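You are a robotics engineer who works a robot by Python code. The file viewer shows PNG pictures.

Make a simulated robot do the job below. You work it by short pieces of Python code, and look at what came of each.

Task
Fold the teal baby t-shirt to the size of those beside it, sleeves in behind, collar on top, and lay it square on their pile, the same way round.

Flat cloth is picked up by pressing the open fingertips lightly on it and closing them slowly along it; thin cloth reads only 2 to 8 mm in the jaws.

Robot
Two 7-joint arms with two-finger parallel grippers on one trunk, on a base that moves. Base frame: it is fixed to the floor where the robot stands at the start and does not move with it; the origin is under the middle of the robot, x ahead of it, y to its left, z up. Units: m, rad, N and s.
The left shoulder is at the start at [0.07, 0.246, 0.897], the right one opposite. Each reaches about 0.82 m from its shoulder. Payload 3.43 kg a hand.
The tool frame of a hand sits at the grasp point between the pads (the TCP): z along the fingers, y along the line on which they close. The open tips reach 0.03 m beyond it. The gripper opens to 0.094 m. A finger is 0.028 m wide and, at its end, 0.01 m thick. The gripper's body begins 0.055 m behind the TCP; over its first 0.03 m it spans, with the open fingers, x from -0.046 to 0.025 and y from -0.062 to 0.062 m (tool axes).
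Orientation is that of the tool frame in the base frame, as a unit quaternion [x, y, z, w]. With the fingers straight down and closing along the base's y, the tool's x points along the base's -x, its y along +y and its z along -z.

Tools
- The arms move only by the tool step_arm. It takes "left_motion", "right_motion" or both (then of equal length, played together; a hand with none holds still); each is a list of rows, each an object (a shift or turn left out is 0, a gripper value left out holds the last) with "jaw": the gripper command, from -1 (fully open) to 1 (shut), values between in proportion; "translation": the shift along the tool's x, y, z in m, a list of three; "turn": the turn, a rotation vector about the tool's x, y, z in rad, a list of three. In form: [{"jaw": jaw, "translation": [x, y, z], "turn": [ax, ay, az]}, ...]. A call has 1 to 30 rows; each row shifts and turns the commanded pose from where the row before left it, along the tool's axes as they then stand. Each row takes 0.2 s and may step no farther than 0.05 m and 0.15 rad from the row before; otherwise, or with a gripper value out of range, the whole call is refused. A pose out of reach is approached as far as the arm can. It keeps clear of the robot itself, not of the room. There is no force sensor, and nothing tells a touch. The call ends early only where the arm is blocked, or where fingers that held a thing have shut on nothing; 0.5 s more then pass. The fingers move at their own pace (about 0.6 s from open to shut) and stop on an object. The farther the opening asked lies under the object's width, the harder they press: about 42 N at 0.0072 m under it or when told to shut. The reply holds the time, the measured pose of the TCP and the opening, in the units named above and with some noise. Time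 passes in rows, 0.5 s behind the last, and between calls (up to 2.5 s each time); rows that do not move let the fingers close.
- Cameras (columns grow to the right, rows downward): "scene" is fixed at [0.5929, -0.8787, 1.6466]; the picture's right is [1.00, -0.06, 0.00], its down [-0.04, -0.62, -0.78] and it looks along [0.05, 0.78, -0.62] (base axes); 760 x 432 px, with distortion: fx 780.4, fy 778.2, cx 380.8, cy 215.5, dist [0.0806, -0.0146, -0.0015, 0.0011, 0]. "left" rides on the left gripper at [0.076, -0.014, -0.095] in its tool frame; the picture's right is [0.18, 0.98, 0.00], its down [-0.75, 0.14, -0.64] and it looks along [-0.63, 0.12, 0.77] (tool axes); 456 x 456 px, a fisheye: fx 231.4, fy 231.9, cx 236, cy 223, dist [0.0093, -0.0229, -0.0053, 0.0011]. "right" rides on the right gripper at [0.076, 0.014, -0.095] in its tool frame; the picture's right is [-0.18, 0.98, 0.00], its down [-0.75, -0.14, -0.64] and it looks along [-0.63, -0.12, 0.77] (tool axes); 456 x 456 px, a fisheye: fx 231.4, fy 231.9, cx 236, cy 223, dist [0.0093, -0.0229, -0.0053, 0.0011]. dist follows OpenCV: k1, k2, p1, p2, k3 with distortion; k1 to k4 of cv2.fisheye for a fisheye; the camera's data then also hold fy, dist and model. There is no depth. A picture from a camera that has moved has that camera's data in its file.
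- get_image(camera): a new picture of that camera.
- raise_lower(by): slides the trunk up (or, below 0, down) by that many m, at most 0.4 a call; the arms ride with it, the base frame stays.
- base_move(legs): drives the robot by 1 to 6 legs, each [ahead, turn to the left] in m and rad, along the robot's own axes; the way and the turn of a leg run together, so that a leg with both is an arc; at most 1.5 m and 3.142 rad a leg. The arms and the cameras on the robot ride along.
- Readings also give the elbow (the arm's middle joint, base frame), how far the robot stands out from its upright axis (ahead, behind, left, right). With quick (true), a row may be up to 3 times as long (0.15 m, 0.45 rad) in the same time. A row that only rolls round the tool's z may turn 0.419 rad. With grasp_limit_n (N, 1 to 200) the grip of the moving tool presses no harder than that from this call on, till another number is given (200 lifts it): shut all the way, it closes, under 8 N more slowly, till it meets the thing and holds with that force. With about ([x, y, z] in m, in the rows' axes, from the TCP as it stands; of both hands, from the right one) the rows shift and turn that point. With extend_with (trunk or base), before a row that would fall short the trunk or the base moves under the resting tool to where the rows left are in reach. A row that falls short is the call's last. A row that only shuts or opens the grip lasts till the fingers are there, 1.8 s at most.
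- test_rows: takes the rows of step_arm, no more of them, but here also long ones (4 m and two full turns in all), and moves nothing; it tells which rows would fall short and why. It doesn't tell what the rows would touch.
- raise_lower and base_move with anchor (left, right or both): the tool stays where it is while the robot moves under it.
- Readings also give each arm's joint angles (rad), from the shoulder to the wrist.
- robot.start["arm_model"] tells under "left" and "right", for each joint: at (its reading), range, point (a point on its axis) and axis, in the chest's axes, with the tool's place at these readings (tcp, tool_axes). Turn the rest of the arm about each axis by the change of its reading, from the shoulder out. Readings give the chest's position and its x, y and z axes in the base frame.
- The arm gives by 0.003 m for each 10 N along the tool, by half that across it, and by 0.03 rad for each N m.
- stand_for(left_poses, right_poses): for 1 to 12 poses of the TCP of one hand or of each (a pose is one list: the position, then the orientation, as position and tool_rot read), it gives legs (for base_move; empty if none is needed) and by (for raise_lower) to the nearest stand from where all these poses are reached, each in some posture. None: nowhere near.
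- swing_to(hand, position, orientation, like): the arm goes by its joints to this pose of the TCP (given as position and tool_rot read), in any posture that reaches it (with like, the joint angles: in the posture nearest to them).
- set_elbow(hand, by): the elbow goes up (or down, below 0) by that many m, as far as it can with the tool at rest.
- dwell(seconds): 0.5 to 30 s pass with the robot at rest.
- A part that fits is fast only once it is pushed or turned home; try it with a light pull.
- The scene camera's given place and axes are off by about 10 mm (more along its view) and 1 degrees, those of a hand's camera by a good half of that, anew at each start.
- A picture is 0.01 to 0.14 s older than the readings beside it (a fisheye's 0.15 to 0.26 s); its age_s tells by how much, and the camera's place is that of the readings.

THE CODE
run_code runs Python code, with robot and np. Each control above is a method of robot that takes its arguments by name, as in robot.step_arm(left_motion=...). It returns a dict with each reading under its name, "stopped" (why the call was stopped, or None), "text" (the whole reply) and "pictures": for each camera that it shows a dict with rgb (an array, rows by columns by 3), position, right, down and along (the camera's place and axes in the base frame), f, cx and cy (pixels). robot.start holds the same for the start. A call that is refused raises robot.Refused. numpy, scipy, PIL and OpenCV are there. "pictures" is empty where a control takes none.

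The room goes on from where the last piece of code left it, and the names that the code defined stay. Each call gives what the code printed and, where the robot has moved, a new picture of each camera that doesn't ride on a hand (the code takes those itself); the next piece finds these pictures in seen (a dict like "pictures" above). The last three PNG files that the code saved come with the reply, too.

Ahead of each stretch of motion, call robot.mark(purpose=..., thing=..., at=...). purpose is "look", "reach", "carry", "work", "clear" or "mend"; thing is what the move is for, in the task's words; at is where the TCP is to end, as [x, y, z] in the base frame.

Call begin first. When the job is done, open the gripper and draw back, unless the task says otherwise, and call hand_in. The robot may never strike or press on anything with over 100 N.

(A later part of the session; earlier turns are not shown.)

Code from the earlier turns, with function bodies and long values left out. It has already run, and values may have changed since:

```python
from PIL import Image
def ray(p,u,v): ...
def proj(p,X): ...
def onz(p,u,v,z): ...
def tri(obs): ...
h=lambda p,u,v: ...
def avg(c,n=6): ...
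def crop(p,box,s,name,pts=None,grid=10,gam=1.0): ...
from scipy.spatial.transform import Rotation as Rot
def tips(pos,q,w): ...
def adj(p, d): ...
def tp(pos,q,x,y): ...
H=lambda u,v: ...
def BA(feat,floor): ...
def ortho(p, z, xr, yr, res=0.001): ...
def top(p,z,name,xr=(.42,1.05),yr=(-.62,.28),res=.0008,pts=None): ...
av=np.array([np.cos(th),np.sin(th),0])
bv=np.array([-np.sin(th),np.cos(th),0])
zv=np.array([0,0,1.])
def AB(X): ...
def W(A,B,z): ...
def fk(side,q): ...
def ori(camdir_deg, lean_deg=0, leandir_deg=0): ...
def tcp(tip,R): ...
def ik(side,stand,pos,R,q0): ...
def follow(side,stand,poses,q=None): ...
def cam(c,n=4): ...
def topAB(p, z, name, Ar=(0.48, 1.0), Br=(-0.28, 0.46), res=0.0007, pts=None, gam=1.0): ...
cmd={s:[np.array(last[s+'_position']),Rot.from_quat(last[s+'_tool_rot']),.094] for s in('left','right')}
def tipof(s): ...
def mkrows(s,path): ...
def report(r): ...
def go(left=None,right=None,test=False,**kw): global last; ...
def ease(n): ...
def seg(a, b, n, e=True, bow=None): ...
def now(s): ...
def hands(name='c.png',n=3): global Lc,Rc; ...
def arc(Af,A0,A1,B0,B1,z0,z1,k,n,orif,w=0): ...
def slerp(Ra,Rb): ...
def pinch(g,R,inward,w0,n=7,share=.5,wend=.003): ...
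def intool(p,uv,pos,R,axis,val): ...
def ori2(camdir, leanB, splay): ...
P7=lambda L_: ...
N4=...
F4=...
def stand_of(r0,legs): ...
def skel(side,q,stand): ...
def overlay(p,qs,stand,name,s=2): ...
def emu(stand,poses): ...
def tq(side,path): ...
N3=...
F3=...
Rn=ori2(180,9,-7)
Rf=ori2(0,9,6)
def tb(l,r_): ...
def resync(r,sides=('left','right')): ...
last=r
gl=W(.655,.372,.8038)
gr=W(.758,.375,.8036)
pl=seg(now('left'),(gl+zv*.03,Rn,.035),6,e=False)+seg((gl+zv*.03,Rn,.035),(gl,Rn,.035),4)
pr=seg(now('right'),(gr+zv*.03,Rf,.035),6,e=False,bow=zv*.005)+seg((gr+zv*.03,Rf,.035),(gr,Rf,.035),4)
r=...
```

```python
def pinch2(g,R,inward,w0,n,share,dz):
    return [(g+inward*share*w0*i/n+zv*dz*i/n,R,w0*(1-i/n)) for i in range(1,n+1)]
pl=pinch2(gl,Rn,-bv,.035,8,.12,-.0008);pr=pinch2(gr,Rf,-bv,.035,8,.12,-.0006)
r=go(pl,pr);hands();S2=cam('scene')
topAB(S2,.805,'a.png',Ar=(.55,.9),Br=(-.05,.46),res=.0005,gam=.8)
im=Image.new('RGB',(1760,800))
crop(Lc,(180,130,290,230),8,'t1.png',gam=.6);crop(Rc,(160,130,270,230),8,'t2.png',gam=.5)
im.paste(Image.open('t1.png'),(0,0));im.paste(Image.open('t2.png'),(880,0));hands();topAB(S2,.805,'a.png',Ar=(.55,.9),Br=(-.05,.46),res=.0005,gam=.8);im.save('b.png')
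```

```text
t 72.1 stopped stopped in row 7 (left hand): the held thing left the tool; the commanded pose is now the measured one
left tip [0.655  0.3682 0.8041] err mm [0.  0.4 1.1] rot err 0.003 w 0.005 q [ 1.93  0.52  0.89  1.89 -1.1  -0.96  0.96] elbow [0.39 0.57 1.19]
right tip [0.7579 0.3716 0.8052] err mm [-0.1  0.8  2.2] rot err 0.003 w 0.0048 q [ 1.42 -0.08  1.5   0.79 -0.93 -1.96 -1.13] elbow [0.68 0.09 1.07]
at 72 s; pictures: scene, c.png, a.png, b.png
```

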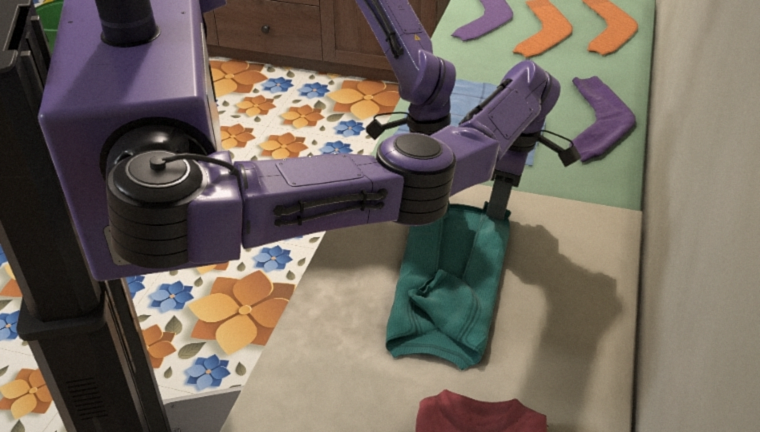

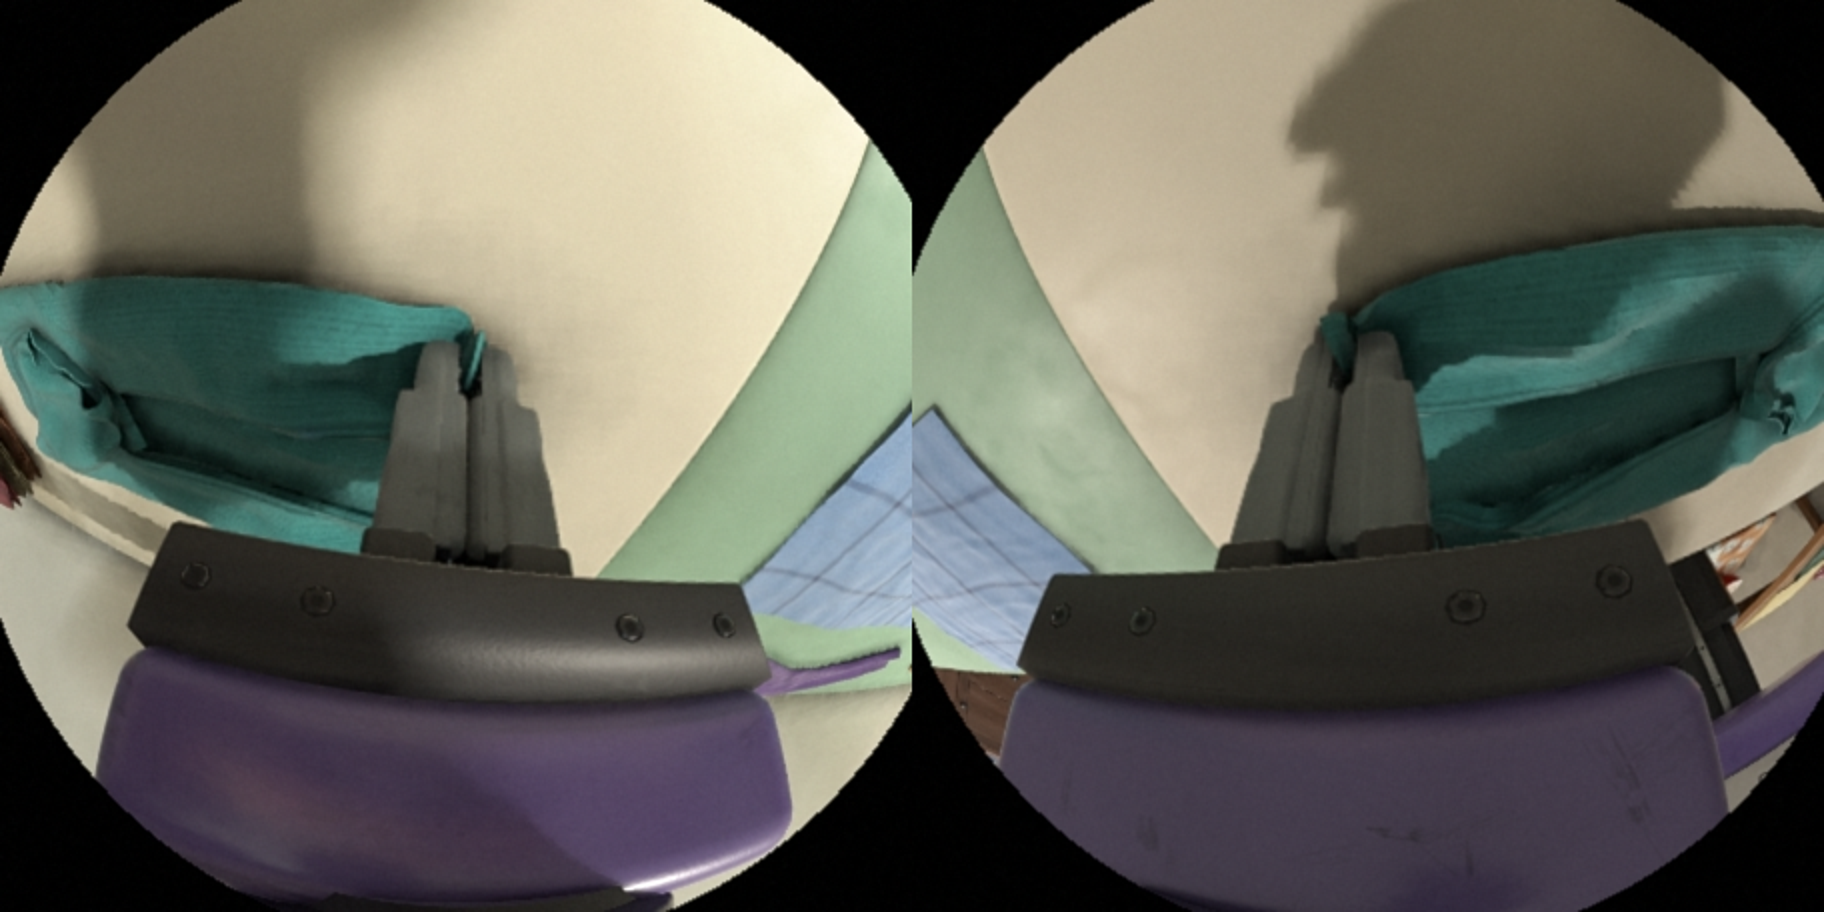

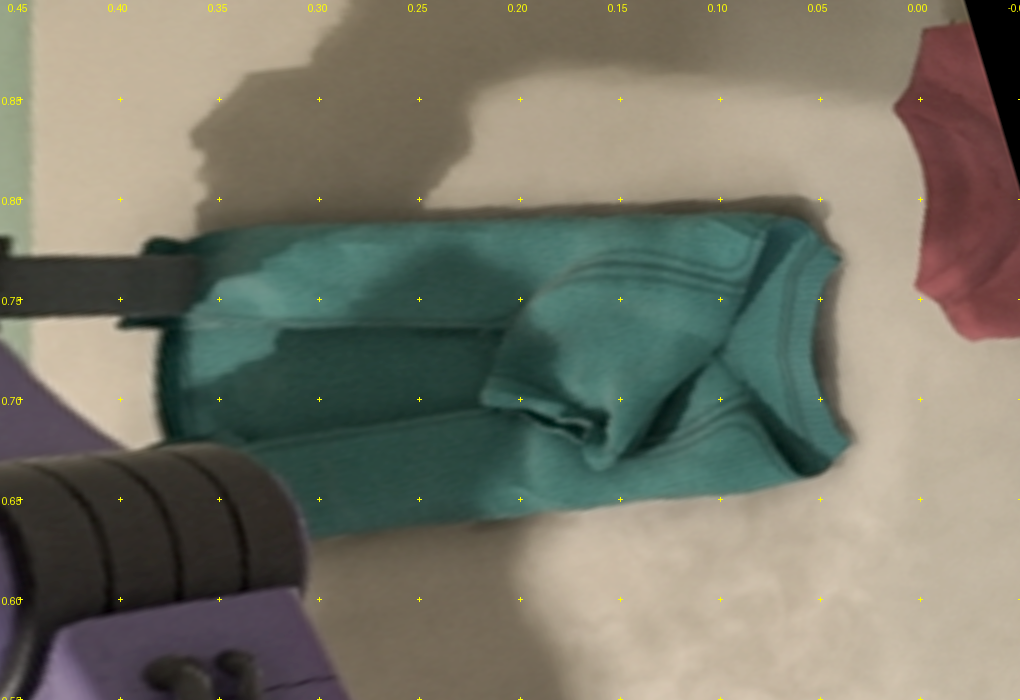

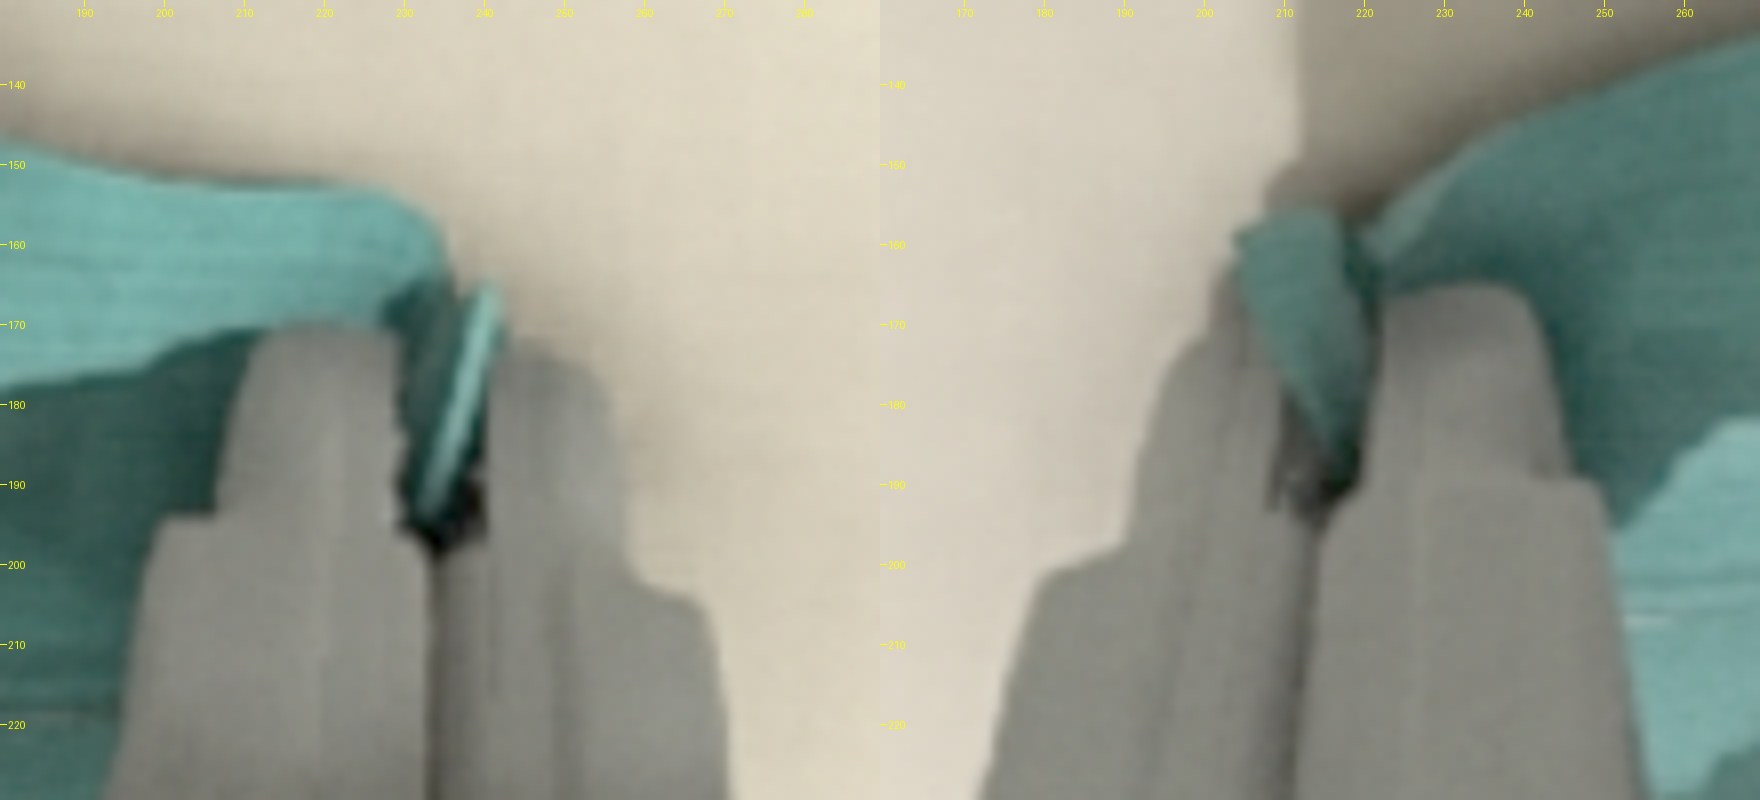

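```python
resync(r)
r=go([(tipof('left'),cmd['left'][1],0)],[(tipof('right'),cmd['right'][1],0)])
hands()
```

```text
t 77.5 stopped None
left tip [0.6549 0.3681 0.8044] err mm [-0.1 -0.   0.3] rot err 0.000 w 0.0034 q [ 1.93  0.52  0.89  1.9  -1.1  -0.96  0.96] elbow [0.39 0.57 1.19]
right tip [0.7579 0.3715 0.8053] err mm [ 0.  -0.1  0.1] rot err 0.000 w 0.0048 q [ 1.42 -0.08  1.5   0.79 -0.93 -1.96 -1.13] elbow [0.68 0.09 1.07]
at 78 s; pictures: scene, c.png
```

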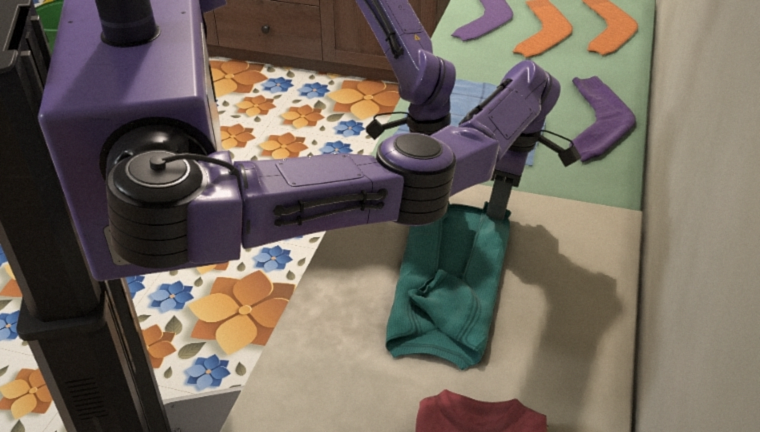

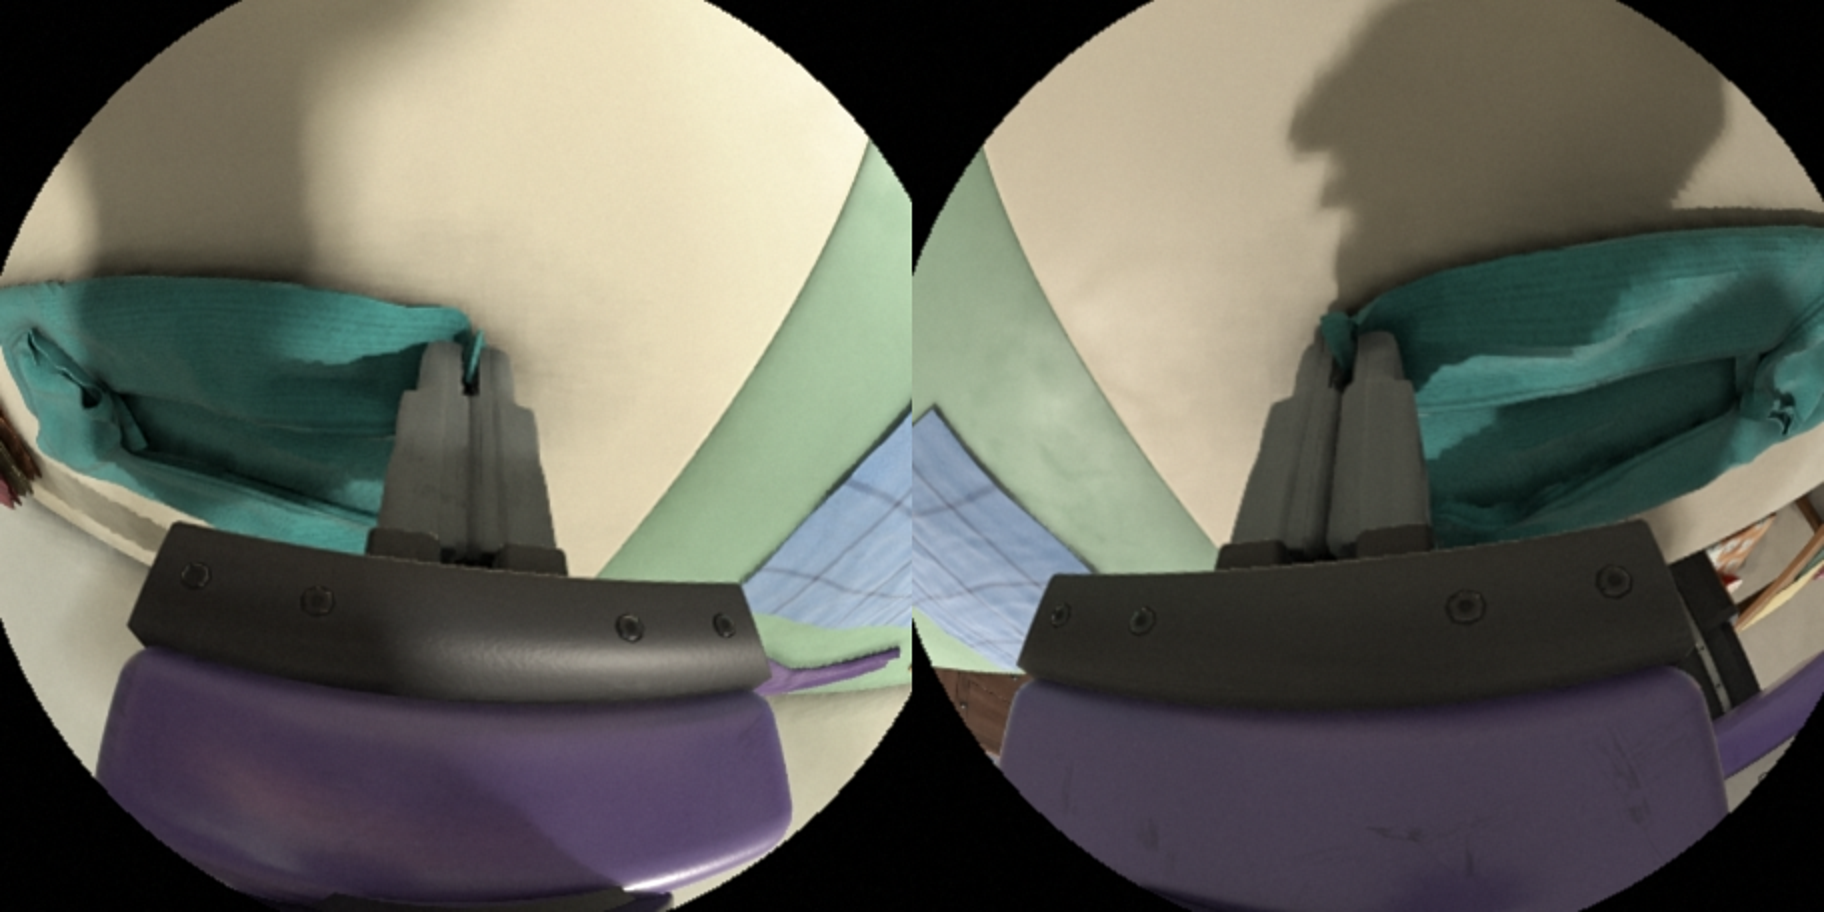

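```python
def pair(Ac,B,z,lean,yaw=2.,gap=.103,sl=-7,sr=6,w=0,dz=0):
    Y=Rot.from_euler('z',np.radians(yaw));c=W(Ac,B,z);h=Y.apply(av)*gap/2
    return (c-h,Y*ori2(180,lean,sl),w),(c+h+zv*dz,Y*ori2(0,lean,sr),w)
def unzip(L_): return [a for a,b in L_],[b for a,b in L_]
path=[pair(.7065,.3715,.812,9,1.5),pair(.7065,.373,.828,9,1.5)]
for ph in[19,29,39,49,59,68,76,82]:
    t=ph/180;p_=np.radians(ph)
    path.append(pair(.7065+.016*(1-np.cos(p_))/2,.22+.16*np.cos(p_),.805+.143*np.sin(p_),9-24*t,1.5+2*t))
pl,pr=unzip(path)
r=go(pl,pr,test=True)
if 'every row' in r['text']:
    robot.mark(purpose='work',thing='teal baby t-shirt: fold the hem up to the collar',at=tcp(W(.775,.09,.825),Rf).tolist())
    r=go(pl,pr);hands();S2=cam('scene')
    topAB(S2,.805,'a.png',Ar=(.55,.9),Br=(-.05,.46),res=.0005,gam=.8)
```

```text
max step 0.02761233908459453 0.0443682415100352 [10, 10]
every row is in reach
t 80.1 stopped None
left tip [0.6619 0.24   0.946 ] err mm [-0.  -0.1 -0.6] rot err 0.006 w 0.0034 q [ 2.27  0.12  1.1   1.85 -0.7  -1.26  1.36] elbow [0.43 0.46 1.3 ]
right tip [0.7654 0.2452 0.946 ] err mm [ 0.6  0.8 -0.6] rot err 0.005 w 0.0046 q [ 1.64  0.6   1.62  1.65 -0.74 -1.99 -0.97] elbow [ 0.75 -0.09  1.14]
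at 80 s; pictures: scene, c.png, a.png
```

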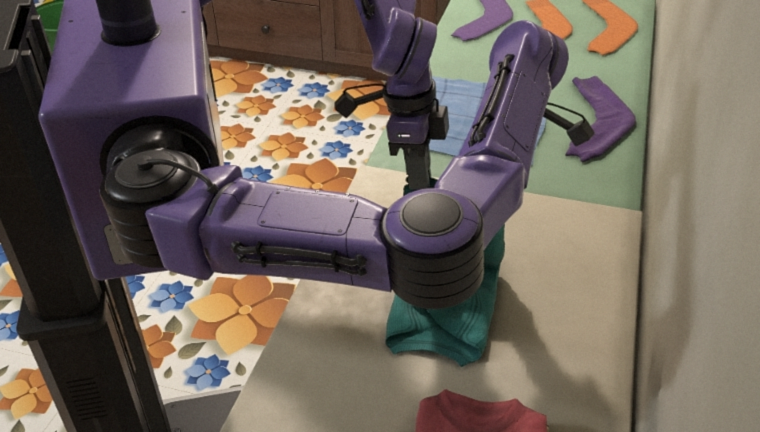

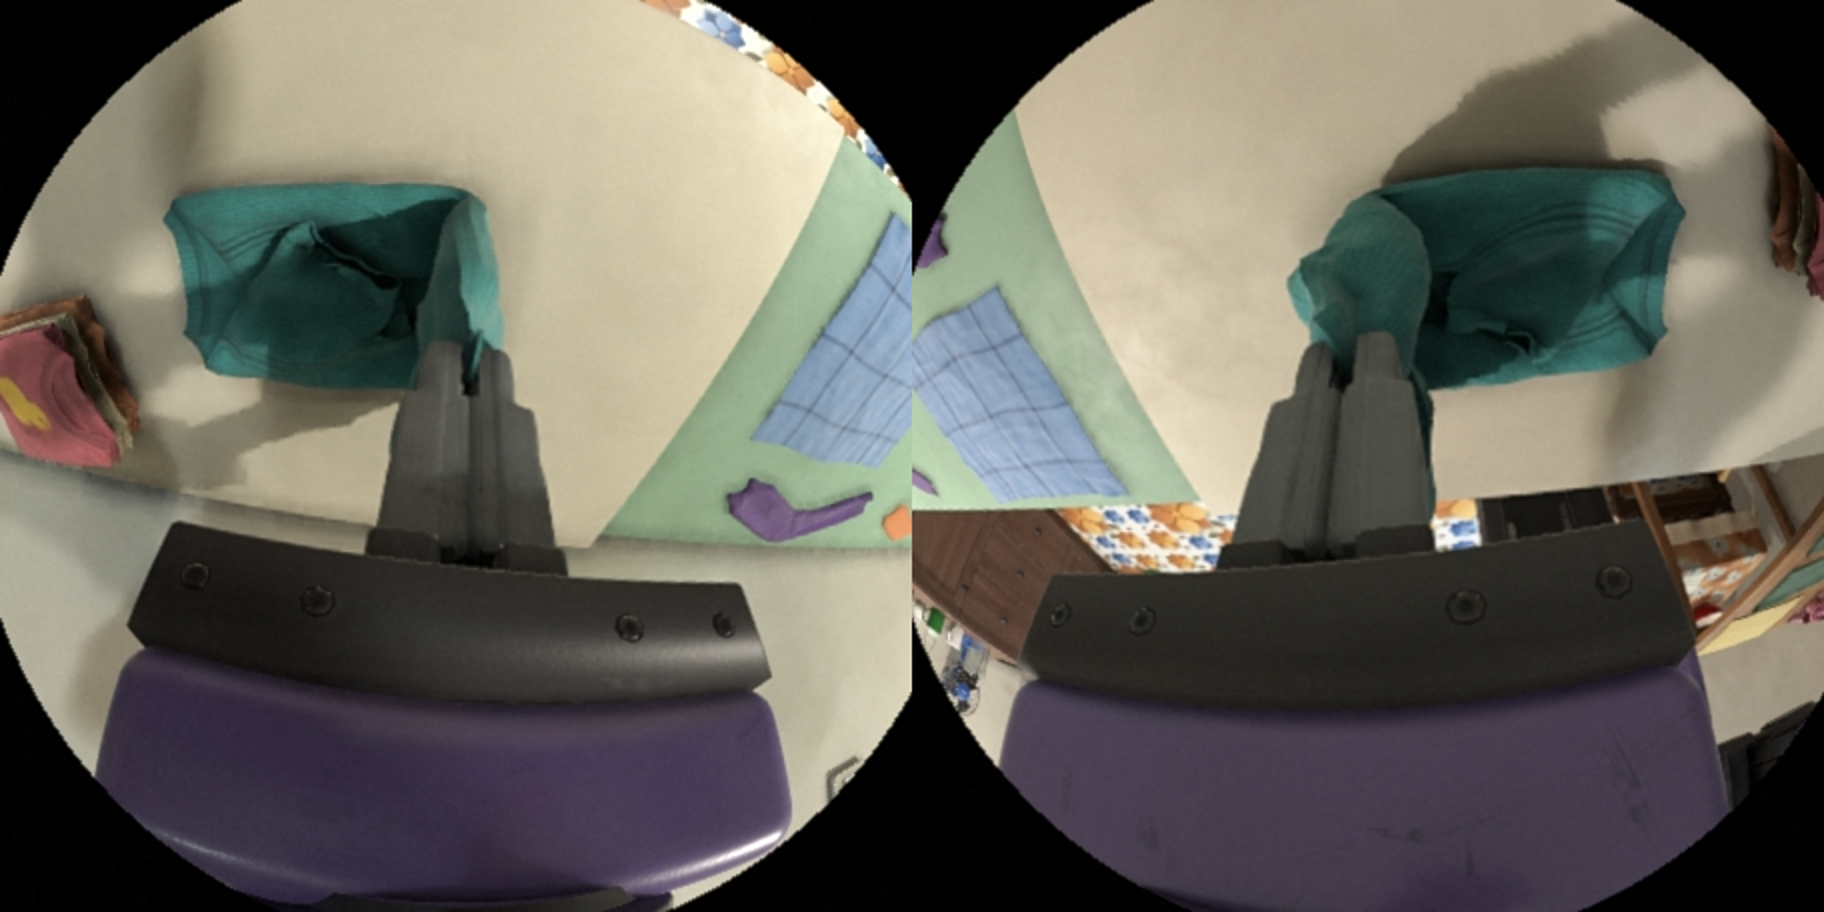

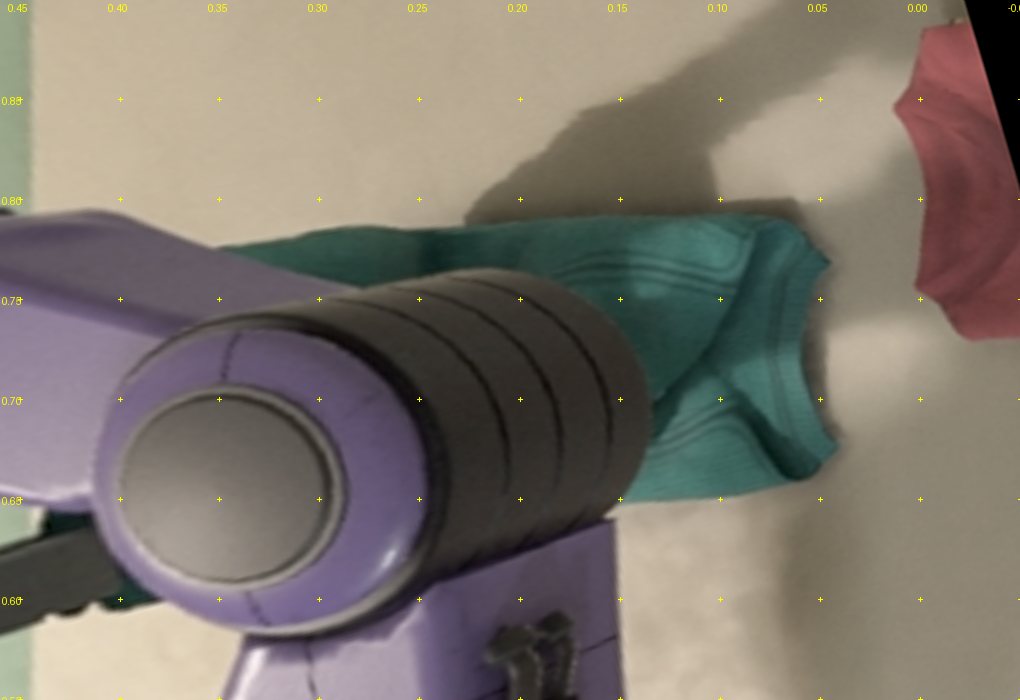

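```python
def emu2(stand,P_):
    cur=stand_of(last,[])
    Rd=Rot.from_euler('z',np.radians(cur[2]-stand[2]));c0=W(stand[0],stand[1],stand[3]);c1=W(cur[0],cur[1],cur[3])
    return [(c1+Rd.apply(t-c0),Rd*R,w) for t,R,w in P_]
def rest(sl=-9,sr=5,lh=35):
    return [pair(.7135,.242,.946,-2,2.4),pair(.72,.15,.92,-10,3),pair(.722,.087,.826,-18,3),pair(.722,.07,.808,-16,3,.10,sl,sr),
     pair(.735,.075,.93,0,4,.10,sl,sr),pair(.78,-.01,1.025,20,7,.10,sl,sr),pair(.83,-.165,1.01,lh,9.5,.10,sl,sr),pair(.822,-.11,.96,40,9.5,.10,sl,sr),pair(.813,-.058,.88,45,9.5,.10,sl,sr),pair(.803,.0,.93,45,9.5,.11,sl,sr)]
for stand in [(.283,.094,10,1.117),(.283,.094,5,1.117),(.283,.094,0,1.117),(.31,.10,5,1.117),(.31,.10,0,1.117)]:
    a,b=unzip(rest());print(stand,tb(emu2(stand,a),emu2(stand,b))[:500])
```

```text
(0.283, 0.094, 10, 1.117) left hand would fall short: row 7 (row 7: the arm would meet the robot's body; short by 0.017 m and 0.035 rad; another posture of the arm reaches the last pose; with extend_with the robot looks for a place from which the rows are in reach)
(0.283, 0.094, 5, 1.117) every row is in reach
(0.283, 0.094, 0, 1.117) every row is in reach
(0.31, 0.1, 5, 1.117) every row is in reach
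(0.31, 0.1, 0, 1.117) every row is in reach
at 80 s; pictures: scene
```

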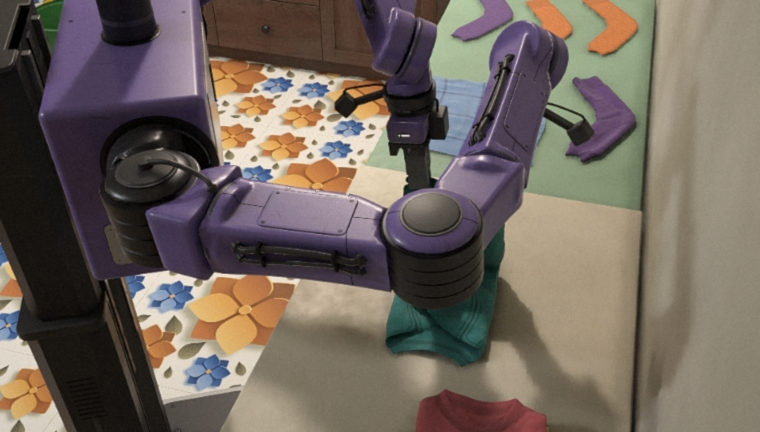

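```python
def segd(a,b,c,d):
    s=np.linspace(0,1,25)[:,None];P1=a+(b-a)*s;P2=c+(d-c)*s
    return np.linalg.norm(P1[:,None]-P2[None],axis=2).min()
def parts(side,q,stand):
    t,R,pts,axs=skel(side,q,stand);T=lambda x:t+R@np.array(x);cy=-.014 if side=='left' else .014
    return {'upper':(pts[1],pts[3],.055),'fore':(pts[3],pts[5],.042),'wrist':(pts[5],pts[5],.057),'flange':(pts[5],T((0,0,-.11)),.036),
     'body':(T((0,-.045,-.08)),T((0,.045,-.08)),.028),'box':(T((-.03,0,-.065)),T((-.03,0,-.095)),.018),'cam':(T((.083,cy,-.103)),T((.083,cy,-.103)),.02),'fing':(T((0,0,-.05)),T((0,0,.02)),.018)}
def gaps(ql,qr,stand):
    A_,B_=parts('left',ql,stand),parts('right',qr,stand)
    o=sorted((round(segd(a[0],a[1],b[0],b[1])-a[2]-b[2],3),m,n) for m,a in A_.items() for n,b in B_.items())
    wall=min(.995-max(b[0]@av,b[1]@av)-b[2] for b in B_.values())
    return [(float(x),m,n) for x,m,n in o[:3]],round(wall,3)
def simpair(stand,P_,ql=None,qr=None):
    ql=np.array(last['left_joint angles']) if ql is None else ql;qr=np.array(last['right_joint angles']) if qr is None else qr
    for a,b in P_:
        for k in range(3):
            ql,el,_,_=ik('left',stand,tcp(a[0],a[1]),a[1],ql);qr,er,_,_=ik('right',stand,tcp(b[0],b[1]),b[1],qr)
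        print(AB(a[0]).round(2),'%.3f %.3f'%(el,er),gaps(ql,qr,stand),ql[[1,3]].round(2),qr[[1,3]].round(2))
print(gaps(last['left_joint angles'],last['right_joint angles'],stand_of(last,[])))
for stand in[(.295,.097,5,1.117),(.31,.10,6,1.117)]:
    print(stand);simpair(stand,rest())
```

```text
([(0.029, 'box', 'box'), (0.039, 'wrist', 'wrist'), (0.05, 'box', 'flange')], np.float64(0.112))
(0.295, 0.097, 5, 1.117)
[0.66 0.24 0.95] 0.000 0.000 ([(0.029, 'box', 'box'), (0.039, 'wrist', 'wrist'), (0.04, 'wrist', 'fore')], np.float64(0.113)) [0.73 2.27] [-0.05  1.16]
[0.67 0.15 0.92] 0.000 0.000 ([(0.029, 'box', 'box'), (0.039, 'wrist', 'fore'), (0.039, 'wrist', 'wrist')], np.float64(0.105)) [0.23 2.01] [0.35 1.57]
[0.67 0.08 0.83] 0.000 0.000 ([(0.029, 'box', 'box'), (0.034, 'wrist', 'fore'), (0.039, 'wrist', 'wrist')], np.float64(0.103)) [-0.06  1.69] [0.62 1.72]
[0.67 0.07 0.81] 0.000 0.000 ([(0.028, 'box', 'box'), (0.036, 'wrist', 'fore'), (0.04, 'wrist', 'wrist')], np.float64(0.106)) [-0.08  1.67] [0.65 1.75]
[0.69 0.07 0.93] 0.000 0.000 ([(0.028, 'box', 'box'), (0.033, 'wrist', 'fore'), (0.04, 'wrist', 'wrist')], np.float64(0.095)) [0.15 1.88] [0.42 1.62]
[ 0.73 -0.02  1.02] 0.000 0.000 ([(0.003, 'wrist', 'fore'), (0.018, 'fore', 'fore'), (0.023, 'flange', 'fore')], np.float64(0.055)) [0.12 1.66] [0.25 1.41]
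[ 0.78 -0.17  1.01] 0.000 0.000 ([(-0.022, 'wrist', 'fore'), (-0.007, 'fore', 'fore'), (-0.001, 'flange', 'fore')], np.float64(0.013)) [-0.29  1.11] [0.38 1.44]
[ 0.77 -0.12  0.96] 0.000 0.000 ([(-0.003, 'wrist', 'fore'), (0.012, 'fore', 'fore'), (0.018, 'flange', 'fore')], np.float64(0.022)) [-0.02  1.48] [0.19 1.41]
[ 0.76 -0.07  0.88] 0.000 0.000 ([(0.015, 'wrist', 'fore'), (0.028, 'box', 'box'), (0.03, 'fore', 'fore')], np.float64(0.033)) [0.2 1.7] [0.05 1.27]
[ 0.75 -0.01  0.93] 0.000 0.000 ([(0.018, 'wrist', 'fore'), (0.033, 'fore', 'fore'), (0.035, 'flange', 'fore')], np.float64(0.038)) [0.4  1.92] [-0.07  1.14]
(0.31, 0.1, 6, 1.117)
[0.66 0.24 0.95] 0.000 0.000 ([(0.029, 'box', 'box'), (0.039, 'wrist', 'wrist'), (0.044, 'wrist', 'fore')], np.float64(0.113)) [0.71 2.3 ] [0.01 1.27]
[0.67 0.15 0.92] 0.000 0.000 ([(0.029, 'box', 'box'), (0.039, 'wrist', 'wrist'), (0.042, 'wrist', 'fore')], np.float64(0.105)) [0.21 2.04] [0.41 1.66]
[0.67 0.08 0.83] 0.000 0.000 ([(0.029, 'box', 'box'), (0.037, 'wrist', 'fore'), (0.039, 'wrist', 'wrist')], np.float64(0.103)) [-0.09  1.71] [0.68 1.81]
[0.67 0.07 0.81] 0.000 0.000 ([(0.028, 'box', 'box'), (0.039, 'wrist', 'fore'), (0.04, 'wrist', 'wrist')], np.float64(0.106)) [-0.1   1.68] [0.71 1.83]
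[0.69 0.07 0.93] 0.000 0.000 ([(0.028, 'box', 'box'), (0.037, 'wrist', 'fore'), (0.04, 'wrist', 'wrist')], np.float64(0.095)) [0.12 1.91] [0.48 1.71]
[ 0.73 -0.02  1.02] 0.000 0.000 ([(0.01, 'wrist', 'fore'), (0.025, 'fore', 'fore'), (0.028, 'box', 'box')], np.float64(0.055)) [0.1  1.68] [0.32 1.51]
[ 0.78 -0.17  1.01] 0.000 0.000 ([(-0.016, 'wrist', 'fore'), (-0.001, 'fore', 'fore'), (0.004, 'flange', 'fore')], np.float64(0.013)) [-0.31  1.14] [0.45 1.54]
[ 0.77 -0.12  0.96] 0.000 0.000 ([(0.003, 'wrist', 'fore'), (0.018, 'fore', 'fore'), (0.024, 'flange', 'fore')], np.float64(0.022)) [-0.04  1.51] [0.24 1.52]
[ 0.76 -0.07  0.88] 0.000 0.000 ([(0.02, 'wrist', 'fore'), (0.028, 'box', 'box'), (0.035, 'fore', 'fore')], np.float64(0.033)) [0.18 1.73] [0.09 1.39]
[ 0.75 -0.01  0.93] 0.000 0.000 ([(0.025, 'wrist', 'fore'), (0.038, 'box', 'box'), (0.04, 'fore', 'fore')], np.float64(0.038)) [0.39 1.95] [-0.03  1.26]
at 80 s; pictures: none, as the robot has not moved
```

```python
def pair(Ac,B,z,lean,yaw=2.,gap=.103,sl=-7,sr=6,w=0,dz=0):
    ll,lr=(lean,lean) if np.isscalar(lean) else lean
    Y=Rot.from_euler('z',np.radians(yaw));c=W(Ac,B,z);h=Y.apply(av)*gap/2
    return (c-h,Y*ori2(180,ll,sl),w),(c+h+zv*dz,Y*ori2(0,lr,sr),w)
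def rest(sl=-9,sr=4):
    return [pair(.7135,.242,.946,-2,2.4),pair(.72,.15,.92,-10,3),pair(.722,.087,.826,-18,3),pair(.722,.07,.808,-16,3,.10,sl,sr),
     pair(.735,.075,.93,(5,0),4,.10,sl,sr),pair(.78,-.01,1.025,(25,10),7,.10,sl,2),pair(.83,-.165,1.01,(42,18),9.5,.10,-10,0),pair(.822,-.11,.96,(45,28),9.5,.10,-10,1),pair(.813,-.058,.88,(47,38),9.5,.10,-10,2),pair(.803,.0,.93,(47,38),9.5,.11,-10,2)]
for stand in[(.305,.099,4,1.117)]:
    print(stand);simpair(stand,rest())
    a,b=unzip(rest());print(stand,tb(emu2(stand,a),emu2(stand,b))[:500])
```

```text
(0.305, 0.099, 4, 1.117)
[0.66 0.24 0.95] 0.000 0.000 ([(0.029, 'box', 'box'), (0.039, 'wrist', 'wrist'), (0.042, 'wrist', 'fore')], np.float64(0.113)) [0.76 2.32] [-0.06  1.19]
[0.67 0.15 0.92] 0.000 0.000 ([(0.029, 'box', 'box'), (0.039, 'wrist', 'wrist'), (0.04, 'wrist', 'fore')], np.float64(0.105)) [0.24 2.06] [0.35 1.59]
[0.67 0.08 0.83] 0.000 0.000 ([(0.029, 'box', 'box'), (0.035, 'wrist', 'fore'), (0.039, 'wrist', 'wrist')], np.float64(0.103)) [-0.06  1.73] [0.62 1.75]
[0.67 0.07 0.81] 0.000 0.000 ([(0.026, 'box', 'box'), (0.034, 'wrist', 'fore'), (0.036, 'wrist', 'wrist')], np.float64(0.109)) [-0.07  1.7 ] [0.65 1.79]
[0.69 0.07 0.93] 0.000 0.000 ([(0.027, 'box', 'box'), (0.037, 'wrist', 'wrist'), (0.041, 'wrist', 'fore')], np.float64(0.097)) [0.23 1.98] [0.42 1.66]
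[ 0.73 -0.02  1.02] 0.000 0.000 ([(0.028, 'box', 'box'), (0.039, 'wrist', 'wrist'), (0.041, 'wrist', 'fore')], np.float64(0.06)) [0.2  1.77] [0.44 1.54]
[ 0.78 -0.17  1.01] 0.000 0.000 ([(0.034, 'box', 'box'), (0.043, 'body', 'box'), (0.043, 'body', 'fore')], np.float64(0.018)) [-0.18  1.31] [0.69 1.54]
[ 0.77 -0.12  0.96] 0.000 0.000 ([(0.029, 'box', 'box'), (0.041, 'wrist', 'fore'), (0.042, 'wrist', 'wrist')], np.float64(0.028)) [0.05 1.6 ] [0.42 1.55]
[ 0.76 -0.07  0.88] 0.000 0.000 ([(0.026, 'box', 'box'), (0.034, 'wrist', 'fore'), (0.036, 'wrist', 'wrist')], np.float64(0.038)) [0.25 1.77] [0.15 1.42]
[ 0.75 -0.01  0.93] 0.000 0.000 ([(0.036, 'box', 'box'), (0.04, 'wrist', 'fore'), (0.046, 'wrist', 'wrist')], np.float64(0.043)) [0.46 1.99] [0.02 1.3 ]
(0.305, 0.099, 4, 1.117) every row is in reach
at 80 s; pictures: scene
```

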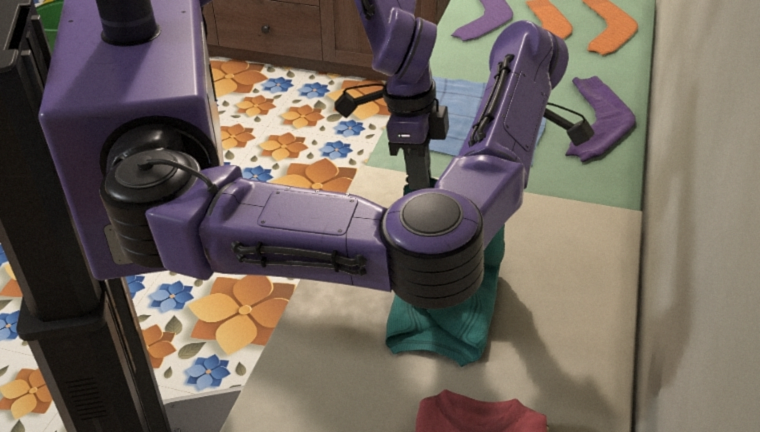

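```python
r=robot.base_move(legs=[[.02,-.415]],anchor='both');last=r;report(r);print(stand_of(r,[]))
print(gaps(last['left_joint angles'],last['right_joint angles'],stand_of(last,[])))
hands();S2=cam('scene')
topAB(Lc,.805,'a.png',Ar=(.58,.92),Br=(-.1,.28),res=.0004,gam=.7)
topAB(Rc,.805,'b.png',Ar=(.58,.92),Br=(-.1,.28),res=.0004,gam=.7)
```

```text
t 84.4 stopped None
left tip [0.6624 0.2409 0.946 ] err mm [ 0.4  0.8 -0.6] rot err 0.004 w 0.0034 q [ 2.57  0.56  0.82  2.31 -0.77 -1.2   1.62] elbow [0.5  0.5  1.32]
right tip [0.7654 0.2451 0.9456] err mm [ 0.5  0.6 -1. ] rot err 0.006 w 0.0046 q [ 1.63 -0.05  1.64  1.18 -0.75 -2.04 -1.18] elbow [ 0.67 -0.08  1.14]
(np.float64(0.3023), np.float64(0.1001), np.float64(4.252926678830087), 1.1171)
([(0.03, 'box', 'box'), (0.04, 'wrist', 'wrist'), (0.043, 'wrist', 'fore')], np.float64(0.112))
at 84 s; pictures: scene, c.png, a.png, b.png
```

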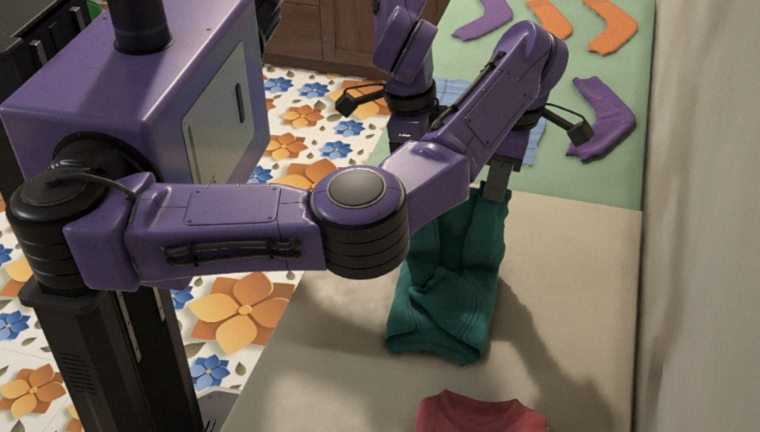

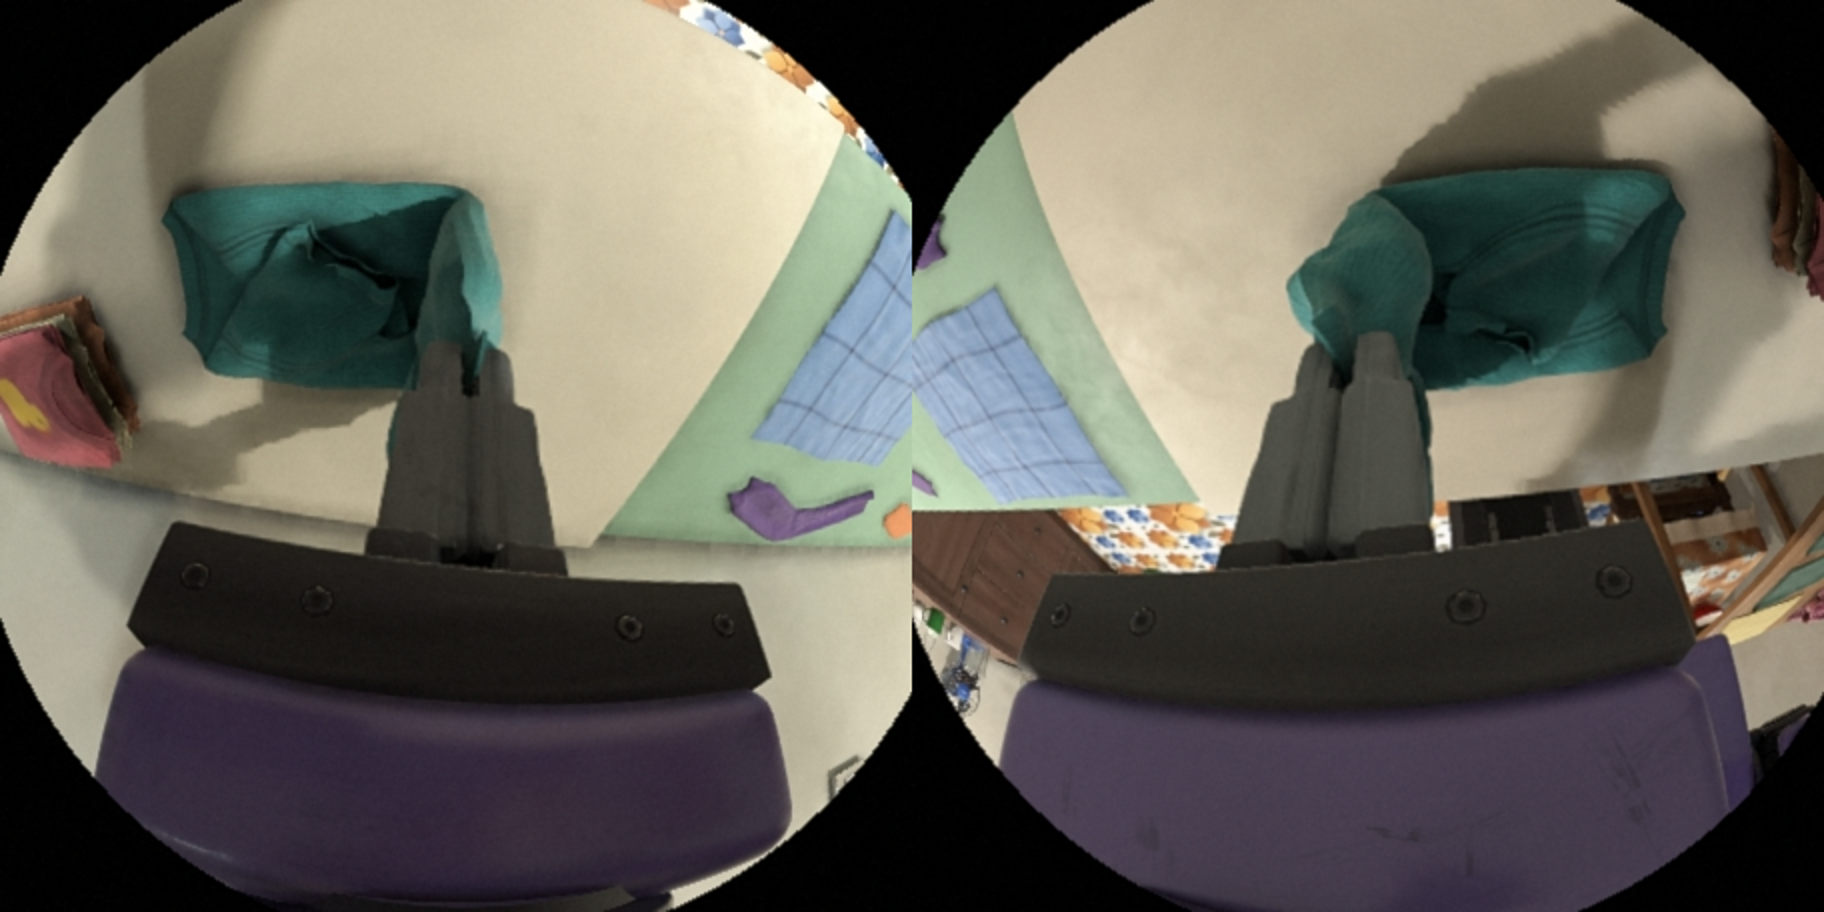

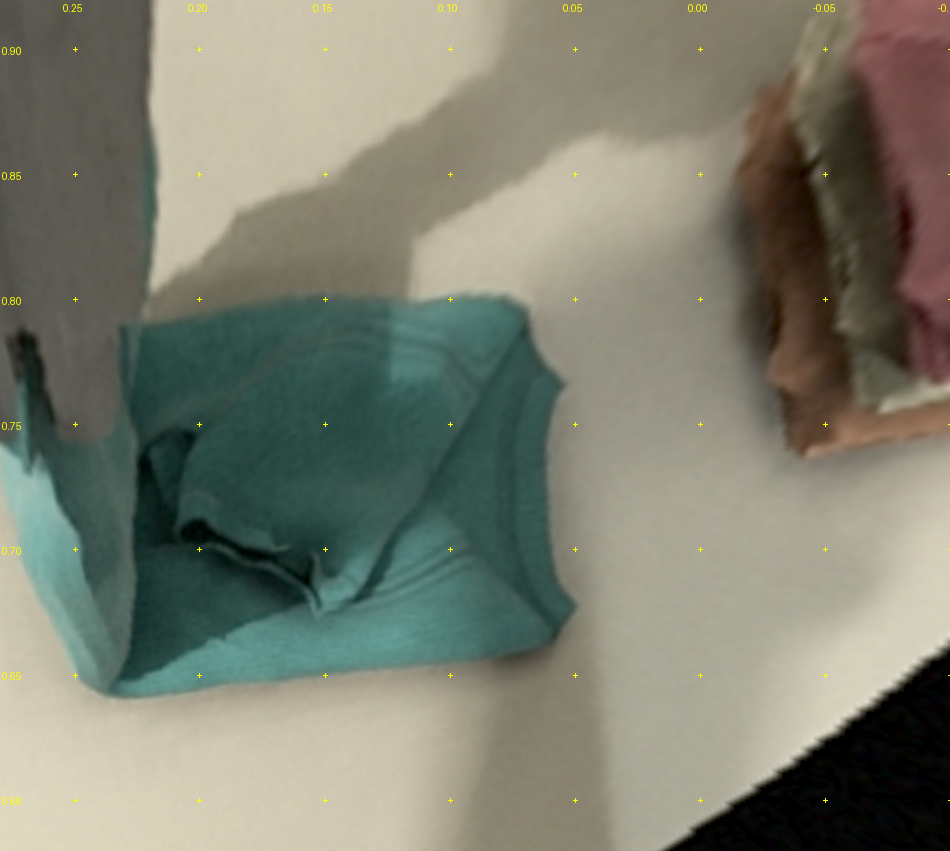

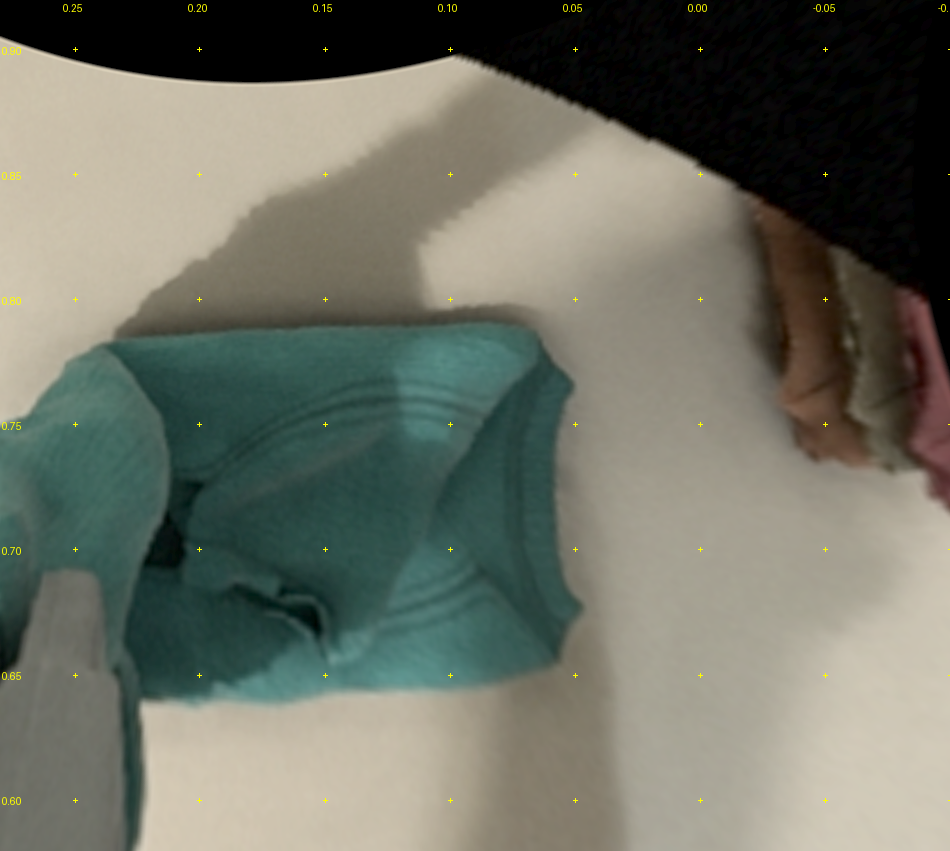

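```python
pts=[(.225,.946),(.202,.942),(.178,.932),(.155,.917),(.135,.900),(.118,.881),(.105,.862),(.095,.845),(.089,.833),(.087,.826)]
path=[pair(.7135+.008*(i+1)/10,b,z,-2-12*(i+1)/10,2.4,.103-.002*(i+1)/10,-7-(i+1)/10,6-(i+1)/10) for i,(b,z) in enumerate(pts)]
pl,pr=unzip(path)
r=go(pl,pr,test=True)
if 'every row' in r['text']:
    robot.mark(purpose='work',thing='teal baby t-shirt: fold the hem up to the collar',at=tcp(pr[-1][0],pr[-1][1]).tolist())
    r=go(pl,pr);print(gaps(last['left_joint angles'],last['right_joint angles'],stand_of(last,[])));hands();S2=cam('scene')
    topAB(Lc,.81,'a.png',Ar=(.58,.86),Br=(-.06,.28),res=.0004,gam=.7)
    topAB(Rc,.81,'b.png',Ar=(.58,.86),Br=(-.06,.28),res=.0004,gam=.7)
```

```text
max step 0.028030587540337406 0.022177819937765707 [10, 10]
every row is in reach
t 86.9 stopped None
left tip [0.6705 0.085  0.8258] err mm [-0.5  0.1 -0.2] rot err 0.008 w 0.0034 q [ 2.21 -0.26  0.91  1.8  -0.77 -1.17  1.92] elbow [0.59 0.27 1.27]
right tip [0.7709 0.0895 0.8252] err mm [-1.1  0.4 -0.8] rot err 0.009 w 0.0046 q [ 1.25  0.6   1.72  1.74 -1.14 -1.69 -1.5 ] elbow [ 0.64 -0.26  1.04]
([(0.027, 'box', 'box'), (0.034, 'wrist', 'fore'), (0.038, 'wrist', 'wrist')], np.float64(0.108))
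at 87 s; pictures: scene, c.png, a.png, b.png
```

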